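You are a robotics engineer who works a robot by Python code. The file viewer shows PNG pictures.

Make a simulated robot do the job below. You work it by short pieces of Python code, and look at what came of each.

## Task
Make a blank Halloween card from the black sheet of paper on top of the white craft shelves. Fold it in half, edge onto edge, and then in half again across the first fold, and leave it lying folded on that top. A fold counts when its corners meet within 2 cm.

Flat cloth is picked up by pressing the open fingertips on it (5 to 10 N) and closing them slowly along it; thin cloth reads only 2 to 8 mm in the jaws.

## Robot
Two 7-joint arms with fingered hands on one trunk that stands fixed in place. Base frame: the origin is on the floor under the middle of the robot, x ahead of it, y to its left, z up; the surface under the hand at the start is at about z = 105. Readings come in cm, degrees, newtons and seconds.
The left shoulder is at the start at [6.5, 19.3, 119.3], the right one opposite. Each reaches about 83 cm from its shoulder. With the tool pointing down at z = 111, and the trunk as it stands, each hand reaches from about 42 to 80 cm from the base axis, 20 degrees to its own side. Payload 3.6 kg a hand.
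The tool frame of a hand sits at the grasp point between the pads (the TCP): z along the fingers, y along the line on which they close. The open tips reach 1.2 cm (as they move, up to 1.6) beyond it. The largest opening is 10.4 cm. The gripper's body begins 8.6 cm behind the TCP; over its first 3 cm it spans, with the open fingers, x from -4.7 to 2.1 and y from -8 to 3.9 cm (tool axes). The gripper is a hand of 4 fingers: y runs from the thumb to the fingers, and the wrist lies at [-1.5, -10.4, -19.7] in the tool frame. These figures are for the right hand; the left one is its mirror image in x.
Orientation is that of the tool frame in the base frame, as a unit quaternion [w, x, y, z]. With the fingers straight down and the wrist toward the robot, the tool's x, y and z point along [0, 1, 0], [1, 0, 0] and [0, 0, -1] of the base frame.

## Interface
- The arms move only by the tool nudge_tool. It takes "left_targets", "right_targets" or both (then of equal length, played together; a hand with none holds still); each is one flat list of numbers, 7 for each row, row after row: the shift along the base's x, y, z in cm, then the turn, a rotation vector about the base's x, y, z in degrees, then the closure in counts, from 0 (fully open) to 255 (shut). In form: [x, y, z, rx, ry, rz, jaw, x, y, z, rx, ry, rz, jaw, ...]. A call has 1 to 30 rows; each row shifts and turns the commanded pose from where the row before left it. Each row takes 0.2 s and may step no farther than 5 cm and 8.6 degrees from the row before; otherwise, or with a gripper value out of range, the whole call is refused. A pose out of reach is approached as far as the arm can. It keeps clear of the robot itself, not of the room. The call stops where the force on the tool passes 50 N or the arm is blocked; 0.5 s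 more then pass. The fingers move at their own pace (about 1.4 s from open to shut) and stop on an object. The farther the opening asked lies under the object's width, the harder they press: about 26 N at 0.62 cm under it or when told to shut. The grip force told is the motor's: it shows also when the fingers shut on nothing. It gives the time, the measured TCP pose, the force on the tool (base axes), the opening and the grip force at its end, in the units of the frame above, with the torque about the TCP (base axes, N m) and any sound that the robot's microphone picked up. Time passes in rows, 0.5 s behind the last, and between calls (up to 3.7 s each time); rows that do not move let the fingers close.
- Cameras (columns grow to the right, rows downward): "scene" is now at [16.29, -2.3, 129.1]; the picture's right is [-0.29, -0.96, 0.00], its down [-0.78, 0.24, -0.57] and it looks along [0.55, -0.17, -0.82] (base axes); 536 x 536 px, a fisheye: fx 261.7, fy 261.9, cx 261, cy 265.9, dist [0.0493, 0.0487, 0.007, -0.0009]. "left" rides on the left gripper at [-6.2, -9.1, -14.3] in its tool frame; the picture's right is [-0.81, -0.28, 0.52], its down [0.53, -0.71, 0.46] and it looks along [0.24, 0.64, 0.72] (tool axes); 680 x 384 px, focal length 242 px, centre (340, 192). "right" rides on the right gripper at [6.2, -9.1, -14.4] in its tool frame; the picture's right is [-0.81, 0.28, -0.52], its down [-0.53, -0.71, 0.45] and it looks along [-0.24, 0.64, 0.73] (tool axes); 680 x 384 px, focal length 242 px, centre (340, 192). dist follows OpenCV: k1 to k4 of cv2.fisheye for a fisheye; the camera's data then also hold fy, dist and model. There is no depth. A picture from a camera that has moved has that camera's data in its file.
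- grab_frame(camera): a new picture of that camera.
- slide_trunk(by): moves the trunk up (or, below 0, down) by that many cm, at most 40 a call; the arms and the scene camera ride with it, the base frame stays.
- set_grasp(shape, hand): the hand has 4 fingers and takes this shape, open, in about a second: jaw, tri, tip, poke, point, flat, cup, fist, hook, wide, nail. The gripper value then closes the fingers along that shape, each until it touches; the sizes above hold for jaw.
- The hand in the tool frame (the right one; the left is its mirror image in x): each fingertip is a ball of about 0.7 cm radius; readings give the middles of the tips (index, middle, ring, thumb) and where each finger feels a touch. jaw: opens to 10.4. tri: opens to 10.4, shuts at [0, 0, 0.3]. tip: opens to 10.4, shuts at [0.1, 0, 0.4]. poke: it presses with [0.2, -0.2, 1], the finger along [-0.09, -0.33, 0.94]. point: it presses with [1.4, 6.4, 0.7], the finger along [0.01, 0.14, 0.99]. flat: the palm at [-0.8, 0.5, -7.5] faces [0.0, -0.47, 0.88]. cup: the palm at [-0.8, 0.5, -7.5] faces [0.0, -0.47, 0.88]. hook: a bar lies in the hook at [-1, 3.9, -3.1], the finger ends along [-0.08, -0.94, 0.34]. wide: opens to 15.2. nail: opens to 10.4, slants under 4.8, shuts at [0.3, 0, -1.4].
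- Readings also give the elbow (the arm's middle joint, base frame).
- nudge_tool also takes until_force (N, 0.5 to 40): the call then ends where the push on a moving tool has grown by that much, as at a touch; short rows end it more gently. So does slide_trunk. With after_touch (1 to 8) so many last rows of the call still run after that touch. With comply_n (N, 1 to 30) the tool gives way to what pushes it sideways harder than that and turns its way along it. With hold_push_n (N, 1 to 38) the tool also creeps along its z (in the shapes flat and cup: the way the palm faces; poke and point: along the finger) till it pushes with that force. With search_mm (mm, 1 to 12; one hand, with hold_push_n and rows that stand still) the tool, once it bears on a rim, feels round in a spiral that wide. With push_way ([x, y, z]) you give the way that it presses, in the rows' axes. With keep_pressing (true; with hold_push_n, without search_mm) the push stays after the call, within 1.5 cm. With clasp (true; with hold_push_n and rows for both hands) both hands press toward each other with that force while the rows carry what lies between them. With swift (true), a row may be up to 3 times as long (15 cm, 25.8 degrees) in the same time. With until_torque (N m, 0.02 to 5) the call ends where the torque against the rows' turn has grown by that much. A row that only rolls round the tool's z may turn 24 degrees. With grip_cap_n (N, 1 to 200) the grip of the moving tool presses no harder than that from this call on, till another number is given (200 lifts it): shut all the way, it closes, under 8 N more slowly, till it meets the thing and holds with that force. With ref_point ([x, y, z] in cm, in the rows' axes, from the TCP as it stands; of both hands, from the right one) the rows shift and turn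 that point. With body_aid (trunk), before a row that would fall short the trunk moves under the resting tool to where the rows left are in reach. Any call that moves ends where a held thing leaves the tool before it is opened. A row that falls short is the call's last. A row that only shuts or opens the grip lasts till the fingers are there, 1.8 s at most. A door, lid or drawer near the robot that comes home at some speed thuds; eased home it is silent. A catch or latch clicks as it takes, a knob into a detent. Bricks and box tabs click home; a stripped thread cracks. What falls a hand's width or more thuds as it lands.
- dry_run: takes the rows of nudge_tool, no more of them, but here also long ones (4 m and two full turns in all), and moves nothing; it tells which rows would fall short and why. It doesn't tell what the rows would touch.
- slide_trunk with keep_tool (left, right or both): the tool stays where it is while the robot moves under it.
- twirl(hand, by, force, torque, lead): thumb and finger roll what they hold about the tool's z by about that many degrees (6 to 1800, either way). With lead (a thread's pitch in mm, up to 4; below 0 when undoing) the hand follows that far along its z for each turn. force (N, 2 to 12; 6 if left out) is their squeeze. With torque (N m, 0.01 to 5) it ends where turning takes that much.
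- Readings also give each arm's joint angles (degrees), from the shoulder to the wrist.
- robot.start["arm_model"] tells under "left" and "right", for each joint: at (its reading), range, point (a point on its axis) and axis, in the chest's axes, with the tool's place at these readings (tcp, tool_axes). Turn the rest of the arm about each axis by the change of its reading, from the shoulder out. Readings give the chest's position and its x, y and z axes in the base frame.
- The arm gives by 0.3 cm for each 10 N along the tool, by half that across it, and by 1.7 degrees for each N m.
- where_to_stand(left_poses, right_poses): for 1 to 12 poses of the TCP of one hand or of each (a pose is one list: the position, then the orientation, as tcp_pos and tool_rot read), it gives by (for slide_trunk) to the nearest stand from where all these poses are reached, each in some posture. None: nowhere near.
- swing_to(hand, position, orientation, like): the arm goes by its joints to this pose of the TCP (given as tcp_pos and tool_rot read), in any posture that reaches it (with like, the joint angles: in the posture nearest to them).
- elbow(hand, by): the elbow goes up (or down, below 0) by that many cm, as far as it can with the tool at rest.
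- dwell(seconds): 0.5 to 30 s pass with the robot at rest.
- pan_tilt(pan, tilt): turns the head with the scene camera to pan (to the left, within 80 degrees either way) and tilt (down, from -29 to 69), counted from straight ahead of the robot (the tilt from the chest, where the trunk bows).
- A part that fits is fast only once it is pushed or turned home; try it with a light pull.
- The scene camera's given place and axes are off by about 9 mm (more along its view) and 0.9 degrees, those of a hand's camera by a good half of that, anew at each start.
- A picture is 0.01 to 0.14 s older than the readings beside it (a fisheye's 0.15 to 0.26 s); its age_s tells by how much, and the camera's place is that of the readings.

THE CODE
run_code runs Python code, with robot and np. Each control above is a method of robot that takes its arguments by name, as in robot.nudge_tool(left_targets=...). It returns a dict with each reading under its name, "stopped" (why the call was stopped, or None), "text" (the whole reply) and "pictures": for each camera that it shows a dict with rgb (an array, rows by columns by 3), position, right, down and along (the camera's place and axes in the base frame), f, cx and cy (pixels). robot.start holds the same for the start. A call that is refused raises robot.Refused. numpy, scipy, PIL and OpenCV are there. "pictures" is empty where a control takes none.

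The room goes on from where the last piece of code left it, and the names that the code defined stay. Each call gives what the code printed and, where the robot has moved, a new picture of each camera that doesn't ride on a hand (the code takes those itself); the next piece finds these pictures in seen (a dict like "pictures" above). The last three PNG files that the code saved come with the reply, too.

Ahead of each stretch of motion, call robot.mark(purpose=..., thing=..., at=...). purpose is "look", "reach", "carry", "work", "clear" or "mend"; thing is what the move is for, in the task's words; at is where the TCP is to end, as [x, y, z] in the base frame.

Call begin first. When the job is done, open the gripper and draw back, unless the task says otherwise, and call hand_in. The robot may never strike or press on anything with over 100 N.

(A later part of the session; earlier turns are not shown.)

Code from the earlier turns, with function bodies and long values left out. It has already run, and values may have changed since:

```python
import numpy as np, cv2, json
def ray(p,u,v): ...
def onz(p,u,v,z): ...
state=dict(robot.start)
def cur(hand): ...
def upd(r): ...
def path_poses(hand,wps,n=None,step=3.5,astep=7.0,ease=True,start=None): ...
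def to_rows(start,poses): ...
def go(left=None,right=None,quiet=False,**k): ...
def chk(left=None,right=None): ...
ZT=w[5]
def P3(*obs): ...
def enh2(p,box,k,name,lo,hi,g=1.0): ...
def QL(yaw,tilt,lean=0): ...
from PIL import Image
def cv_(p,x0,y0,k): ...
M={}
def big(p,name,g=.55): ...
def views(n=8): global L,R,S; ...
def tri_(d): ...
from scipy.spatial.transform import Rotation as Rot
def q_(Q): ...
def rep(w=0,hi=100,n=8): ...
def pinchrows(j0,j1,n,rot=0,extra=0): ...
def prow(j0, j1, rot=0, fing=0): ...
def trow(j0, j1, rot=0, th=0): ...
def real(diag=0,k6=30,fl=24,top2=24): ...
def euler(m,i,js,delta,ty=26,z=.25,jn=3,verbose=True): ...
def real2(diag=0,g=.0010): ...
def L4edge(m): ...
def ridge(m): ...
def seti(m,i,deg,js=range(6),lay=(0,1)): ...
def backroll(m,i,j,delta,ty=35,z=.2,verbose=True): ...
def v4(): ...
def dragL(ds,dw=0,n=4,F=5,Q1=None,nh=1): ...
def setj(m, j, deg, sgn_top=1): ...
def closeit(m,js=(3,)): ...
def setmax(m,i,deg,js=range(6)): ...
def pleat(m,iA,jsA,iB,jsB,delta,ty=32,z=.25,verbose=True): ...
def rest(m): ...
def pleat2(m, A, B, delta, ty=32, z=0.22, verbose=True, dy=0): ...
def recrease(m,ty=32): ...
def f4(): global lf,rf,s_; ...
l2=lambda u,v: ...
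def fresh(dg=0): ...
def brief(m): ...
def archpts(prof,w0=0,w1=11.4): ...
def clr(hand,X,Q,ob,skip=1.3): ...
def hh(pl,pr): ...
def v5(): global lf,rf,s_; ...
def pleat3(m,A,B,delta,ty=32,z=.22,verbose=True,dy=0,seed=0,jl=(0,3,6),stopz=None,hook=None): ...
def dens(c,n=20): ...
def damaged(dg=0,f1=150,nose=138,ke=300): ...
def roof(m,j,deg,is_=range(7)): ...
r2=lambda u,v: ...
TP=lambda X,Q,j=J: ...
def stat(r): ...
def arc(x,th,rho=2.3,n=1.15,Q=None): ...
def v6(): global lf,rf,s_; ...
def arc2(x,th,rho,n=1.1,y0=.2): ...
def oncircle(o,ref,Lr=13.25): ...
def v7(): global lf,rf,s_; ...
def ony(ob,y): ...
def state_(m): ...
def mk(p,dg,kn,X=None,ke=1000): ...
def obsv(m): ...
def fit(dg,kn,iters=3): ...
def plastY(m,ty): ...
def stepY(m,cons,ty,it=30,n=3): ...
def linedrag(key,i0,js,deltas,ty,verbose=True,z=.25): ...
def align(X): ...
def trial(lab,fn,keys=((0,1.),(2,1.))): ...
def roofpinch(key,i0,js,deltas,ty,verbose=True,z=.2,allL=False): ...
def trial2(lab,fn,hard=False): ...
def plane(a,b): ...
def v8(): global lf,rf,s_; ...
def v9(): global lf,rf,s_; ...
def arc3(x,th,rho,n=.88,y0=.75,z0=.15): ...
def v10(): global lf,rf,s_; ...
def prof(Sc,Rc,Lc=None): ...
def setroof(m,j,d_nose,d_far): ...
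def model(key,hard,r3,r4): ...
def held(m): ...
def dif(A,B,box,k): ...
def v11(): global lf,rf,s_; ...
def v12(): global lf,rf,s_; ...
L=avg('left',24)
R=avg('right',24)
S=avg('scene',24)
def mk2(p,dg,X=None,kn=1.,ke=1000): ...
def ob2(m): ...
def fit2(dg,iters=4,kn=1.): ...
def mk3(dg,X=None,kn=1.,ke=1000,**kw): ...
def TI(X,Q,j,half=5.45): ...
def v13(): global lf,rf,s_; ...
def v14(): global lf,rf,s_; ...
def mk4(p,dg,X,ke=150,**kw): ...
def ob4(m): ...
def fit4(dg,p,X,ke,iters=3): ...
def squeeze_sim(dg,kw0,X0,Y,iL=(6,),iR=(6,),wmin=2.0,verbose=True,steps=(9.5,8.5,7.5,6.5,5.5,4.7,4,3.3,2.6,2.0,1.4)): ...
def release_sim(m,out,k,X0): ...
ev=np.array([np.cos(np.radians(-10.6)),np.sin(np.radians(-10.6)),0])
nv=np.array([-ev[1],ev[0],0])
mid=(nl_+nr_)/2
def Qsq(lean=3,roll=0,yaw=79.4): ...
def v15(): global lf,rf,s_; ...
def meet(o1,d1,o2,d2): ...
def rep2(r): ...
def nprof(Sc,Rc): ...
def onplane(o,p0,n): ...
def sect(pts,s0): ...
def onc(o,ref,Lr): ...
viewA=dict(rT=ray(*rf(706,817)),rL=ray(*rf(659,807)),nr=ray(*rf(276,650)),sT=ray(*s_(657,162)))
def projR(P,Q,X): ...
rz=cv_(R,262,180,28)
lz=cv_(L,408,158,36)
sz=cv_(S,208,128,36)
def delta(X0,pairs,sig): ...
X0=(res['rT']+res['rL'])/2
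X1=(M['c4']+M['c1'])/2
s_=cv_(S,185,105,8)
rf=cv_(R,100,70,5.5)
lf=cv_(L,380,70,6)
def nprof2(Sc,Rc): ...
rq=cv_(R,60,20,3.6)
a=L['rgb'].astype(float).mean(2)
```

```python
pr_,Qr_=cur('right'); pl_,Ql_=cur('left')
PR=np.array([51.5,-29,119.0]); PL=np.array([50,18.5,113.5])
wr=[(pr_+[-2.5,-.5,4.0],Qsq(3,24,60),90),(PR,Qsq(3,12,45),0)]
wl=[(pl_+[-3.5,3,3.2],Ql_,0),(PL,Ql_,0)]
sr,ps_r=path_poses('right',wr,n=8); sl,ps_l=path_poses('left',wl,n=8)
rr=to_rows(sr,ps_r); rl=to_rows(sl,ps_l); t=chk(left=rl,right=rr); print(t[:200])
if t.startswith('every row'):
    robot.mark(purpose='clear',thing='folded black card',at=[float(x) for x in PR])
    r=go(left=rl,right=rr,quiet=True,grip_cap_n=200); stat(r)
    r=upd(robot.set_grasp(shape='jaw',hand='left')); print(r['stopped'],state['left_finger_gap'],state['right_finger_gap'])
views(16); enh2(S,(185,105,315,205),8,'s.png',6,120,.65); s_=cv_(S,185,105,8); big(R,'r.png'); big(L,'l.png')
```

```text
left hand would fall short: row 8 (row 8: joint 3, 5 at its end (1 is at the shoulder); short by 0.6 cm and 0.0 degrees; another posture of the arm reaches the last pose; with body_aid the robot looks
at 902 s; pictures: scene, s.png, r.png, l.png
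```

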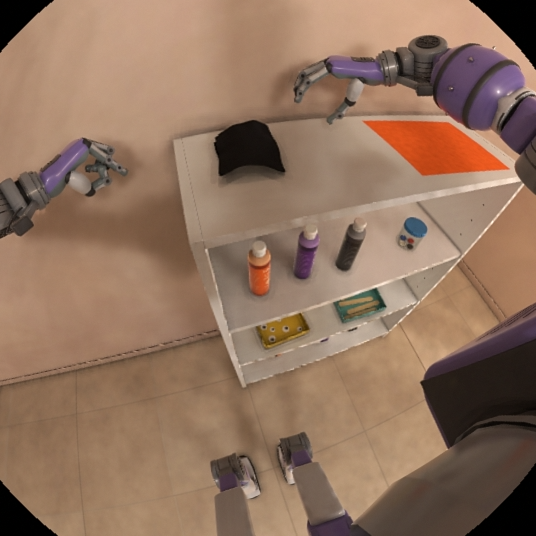

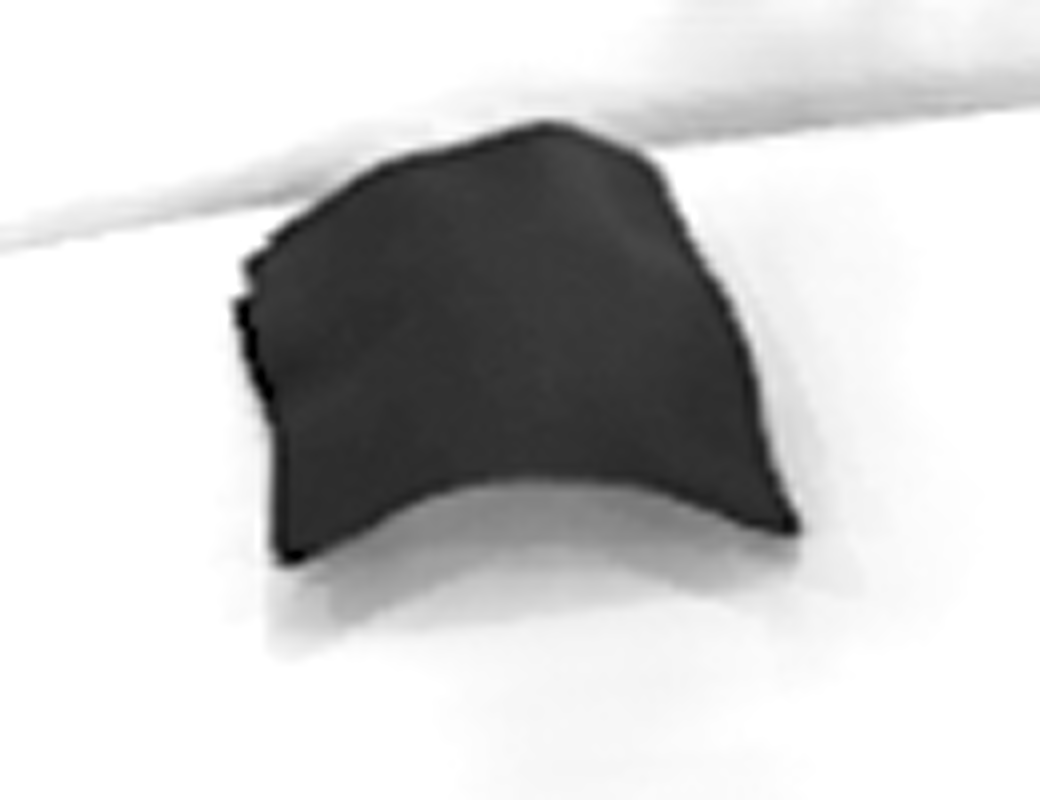

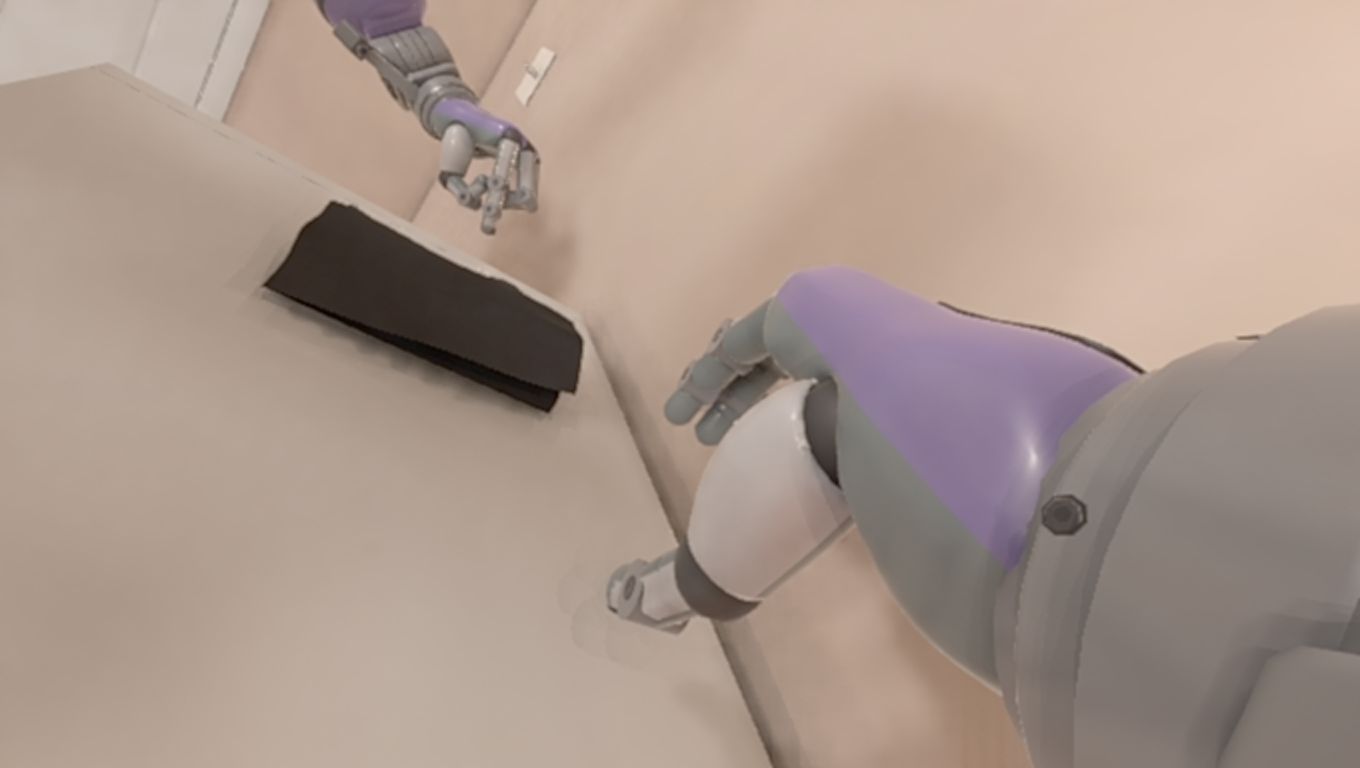

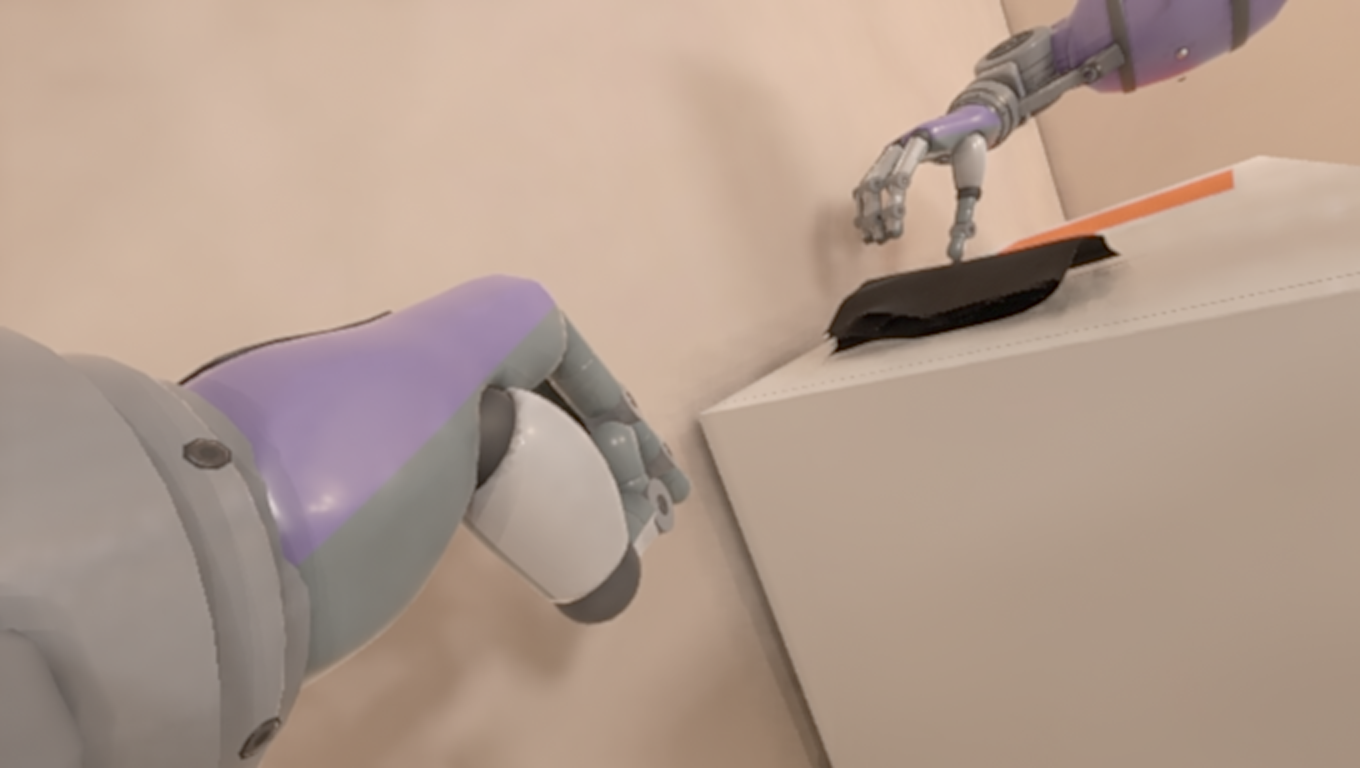

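```python
for PL,Qe in ((np.array([53.5,14.5,113.5]),QL(-55,36,13)),(np.array([55,14,112.]),Ql_),(np.array([56,14,110.]),Ql_)):
    wl=[((pl_+PL)/2,Rot.from_matrix(np.array([Ql_,Qe])).mean().as_matrix(),0),(PL,Qe,0)]
    sl,ps_l=path_poses('left',wl,n=8); rl=to_rows(sl,ps_l); t=chk(left=rl,right=rr); print(t[:120])
    if 'fall short' not in t: break
if 'fall short' not in t:
    robot.mark(purpose='clear',thing='folded black card',at=[float(x) for x in PR])
    r=go(left=rl,right=rr,quiet=True,grip_cap_n=200); stat(r)
    r=upd(robot.set_grasp(shape='jaw',hand='left')); print(r['stopped'],state['left_finger_gap'],state['right_finger_gap'])
views(16); enh2(S,(185,105,315,205),8,'s.png',6,120,.65); s_=cv_(S,185,105,8); big(R,'r.png'); big(L,'l.png')
```

```text
every row is in reach
left fingertips at the last pose, as now bent (base frame): [[53.3, 14.1, 113.5], [53.0, 17.9, 117
904.9 None L [ 53.26  14.16 113.46] [0.7, 0.2, -0.9] R [[56.28, -23.2, 122.09], [45.21, -34.99, 118.81]] [1.0, 1.1, -0.4]
None 9.59 15.18
at 906 s; pictures: scene, s.png, r.png, l.png
```

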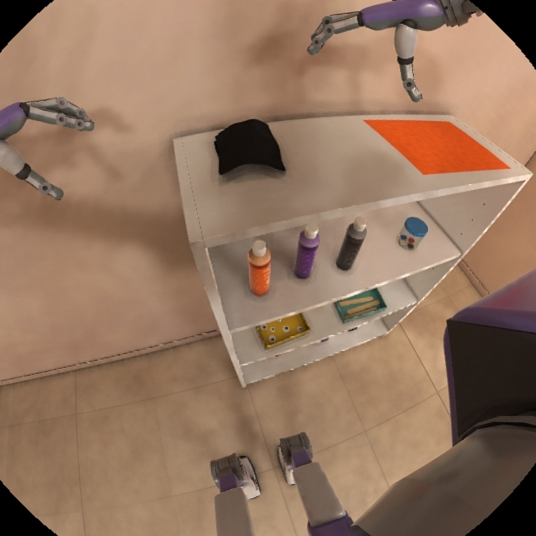

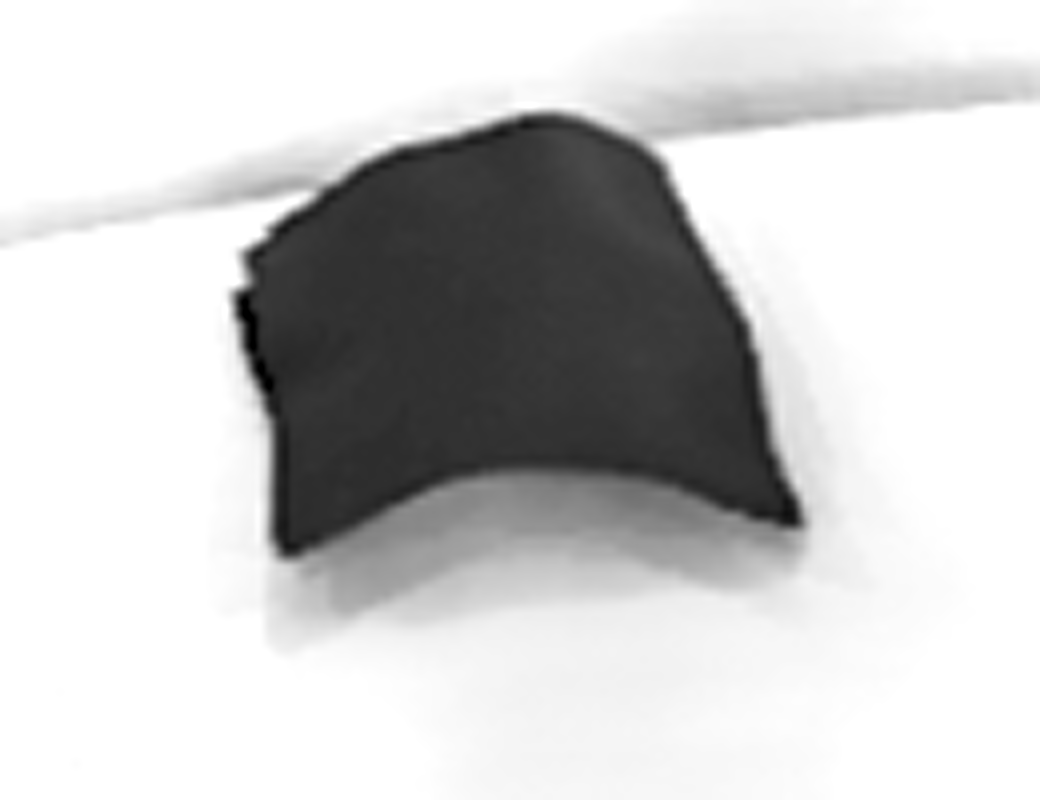

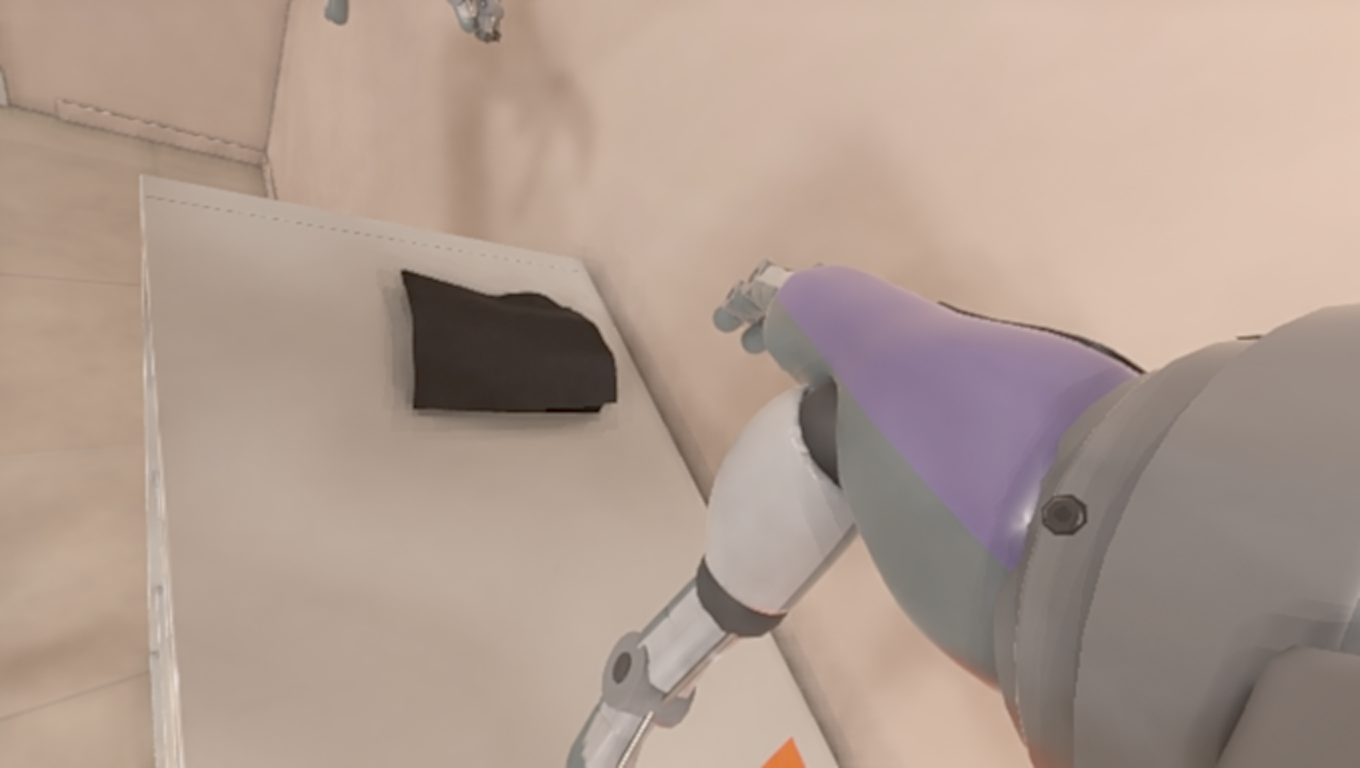

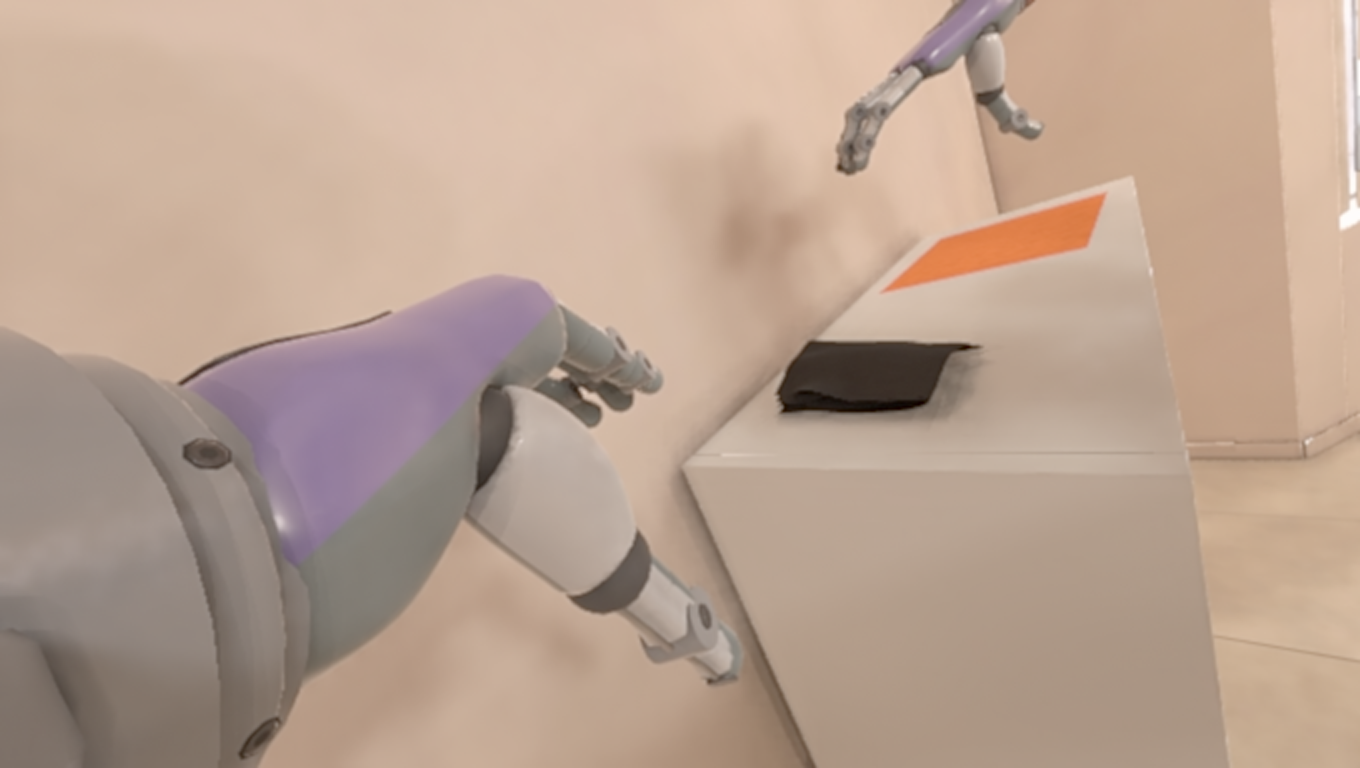

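```python
oldR=(ray(*rz(718,492)),ray(*rz(342,752))); oldL4=(ray(*lz(110,340)),ray(*lz(235,725))); oldS=(ray(*sz(368,240)),ray(*sz(210,518)))
views(24); enh2(R,(288,188,318,218),32,'r.png',3,150,.8); enh2(L,(380,188,406,214),36,'l.png',2,170,.8)
rz2=cv_(R,288,188,32); lz2=cv_(L,380,188,36)
a=robot.start['pictures']['scene']['rgb']; b=np.clip(S['rgb'],0,255).astype(np.uint8)
Image.fromarray(np.hstack([a,b])).save('cmp.png')
```

```text
at 906 s; pictures: r.png, l.png, cmp.png
```

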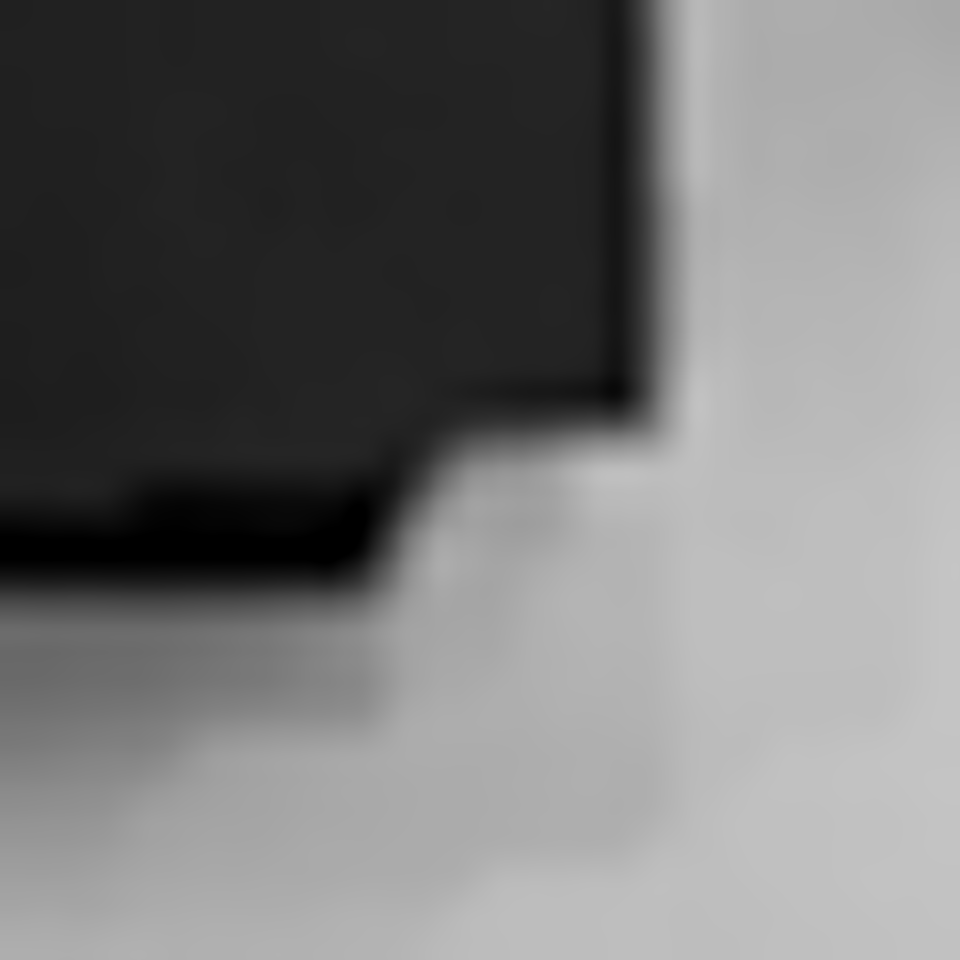

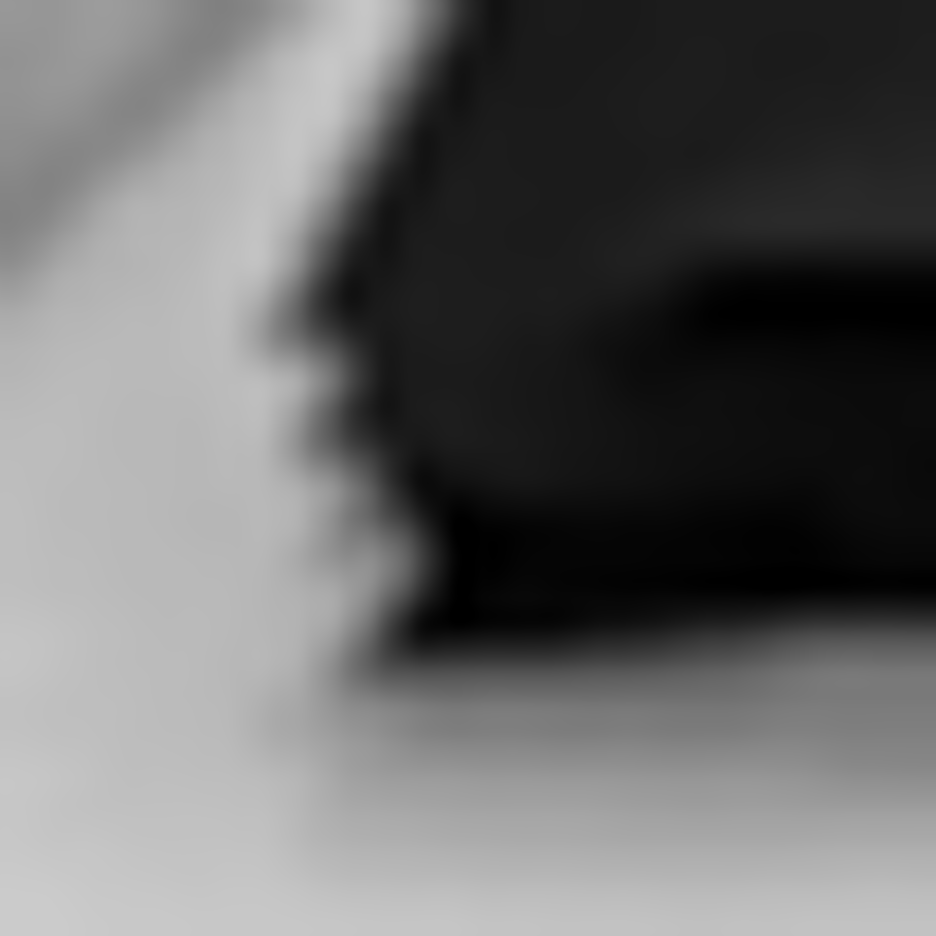

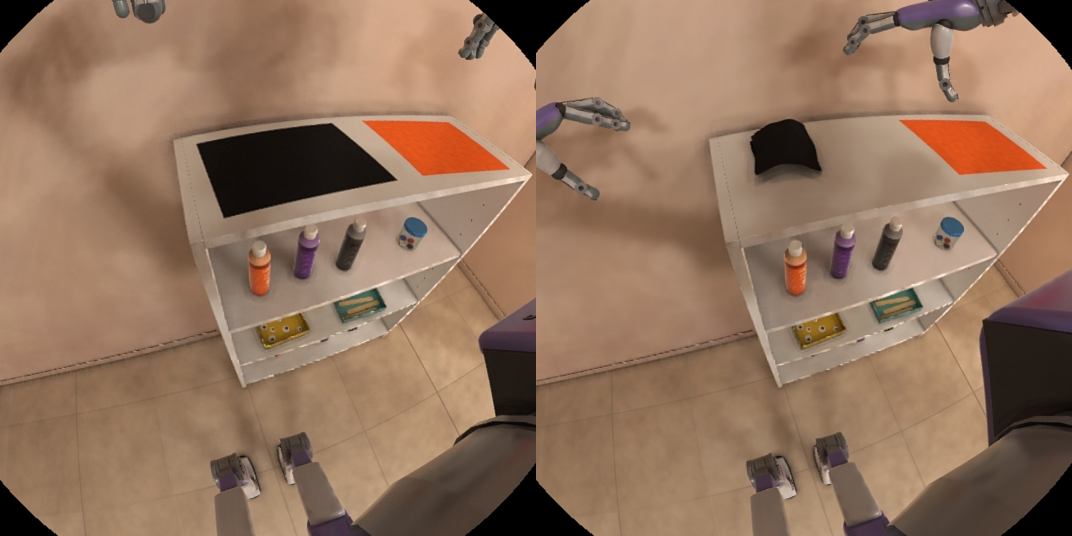

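```python
print('ridge',delta(X0,[(viewA['rT'],viewA['rL']),oldR,(ray(*rz2(662,432)),ray(*rz2(378,606)))],[.08,.05,.06]))
print('c4-c1',delta(X1,[oldL4,oldS,(ray(*lz2(252,350)),ray(*lz2(335,685)))],[.08,.14,.08]))
print('c2-c1',delta(X1,[(ray(*lz(265,530)),ray(*lz(235,725))),(ray(*lz2(310,575)),ray(*lz2(335,685)))],[.1,.1]))
print(np.linalg.norm(onz(*s_(801,524),ZT+.5)-onz(*s_(285,558),ZT+1.3)).round(1))
```

```text
ridge (array([ 0.45, -0.21,  1.77]), 1.84, 0.06, array([ 0. , -1.5, -0.6,  0.6,  0.2,  0.2]))
c4-c1 (array([ 0.56, -1.07,  1.33]), 1.8, 0.09, array([ 0.4,  0.6, -0.2, -1. , -0.2, -0. ]))
c2-c1 (array([-0.47,  0.35,  0.77]), 0.97, 0.41, array([-1. , -0.4,  1. ,  0.4]))
10.3
at 906 s; pictures: none, as the robot has not moved
```

Request:
hand_in()

```text
Handed in.
```

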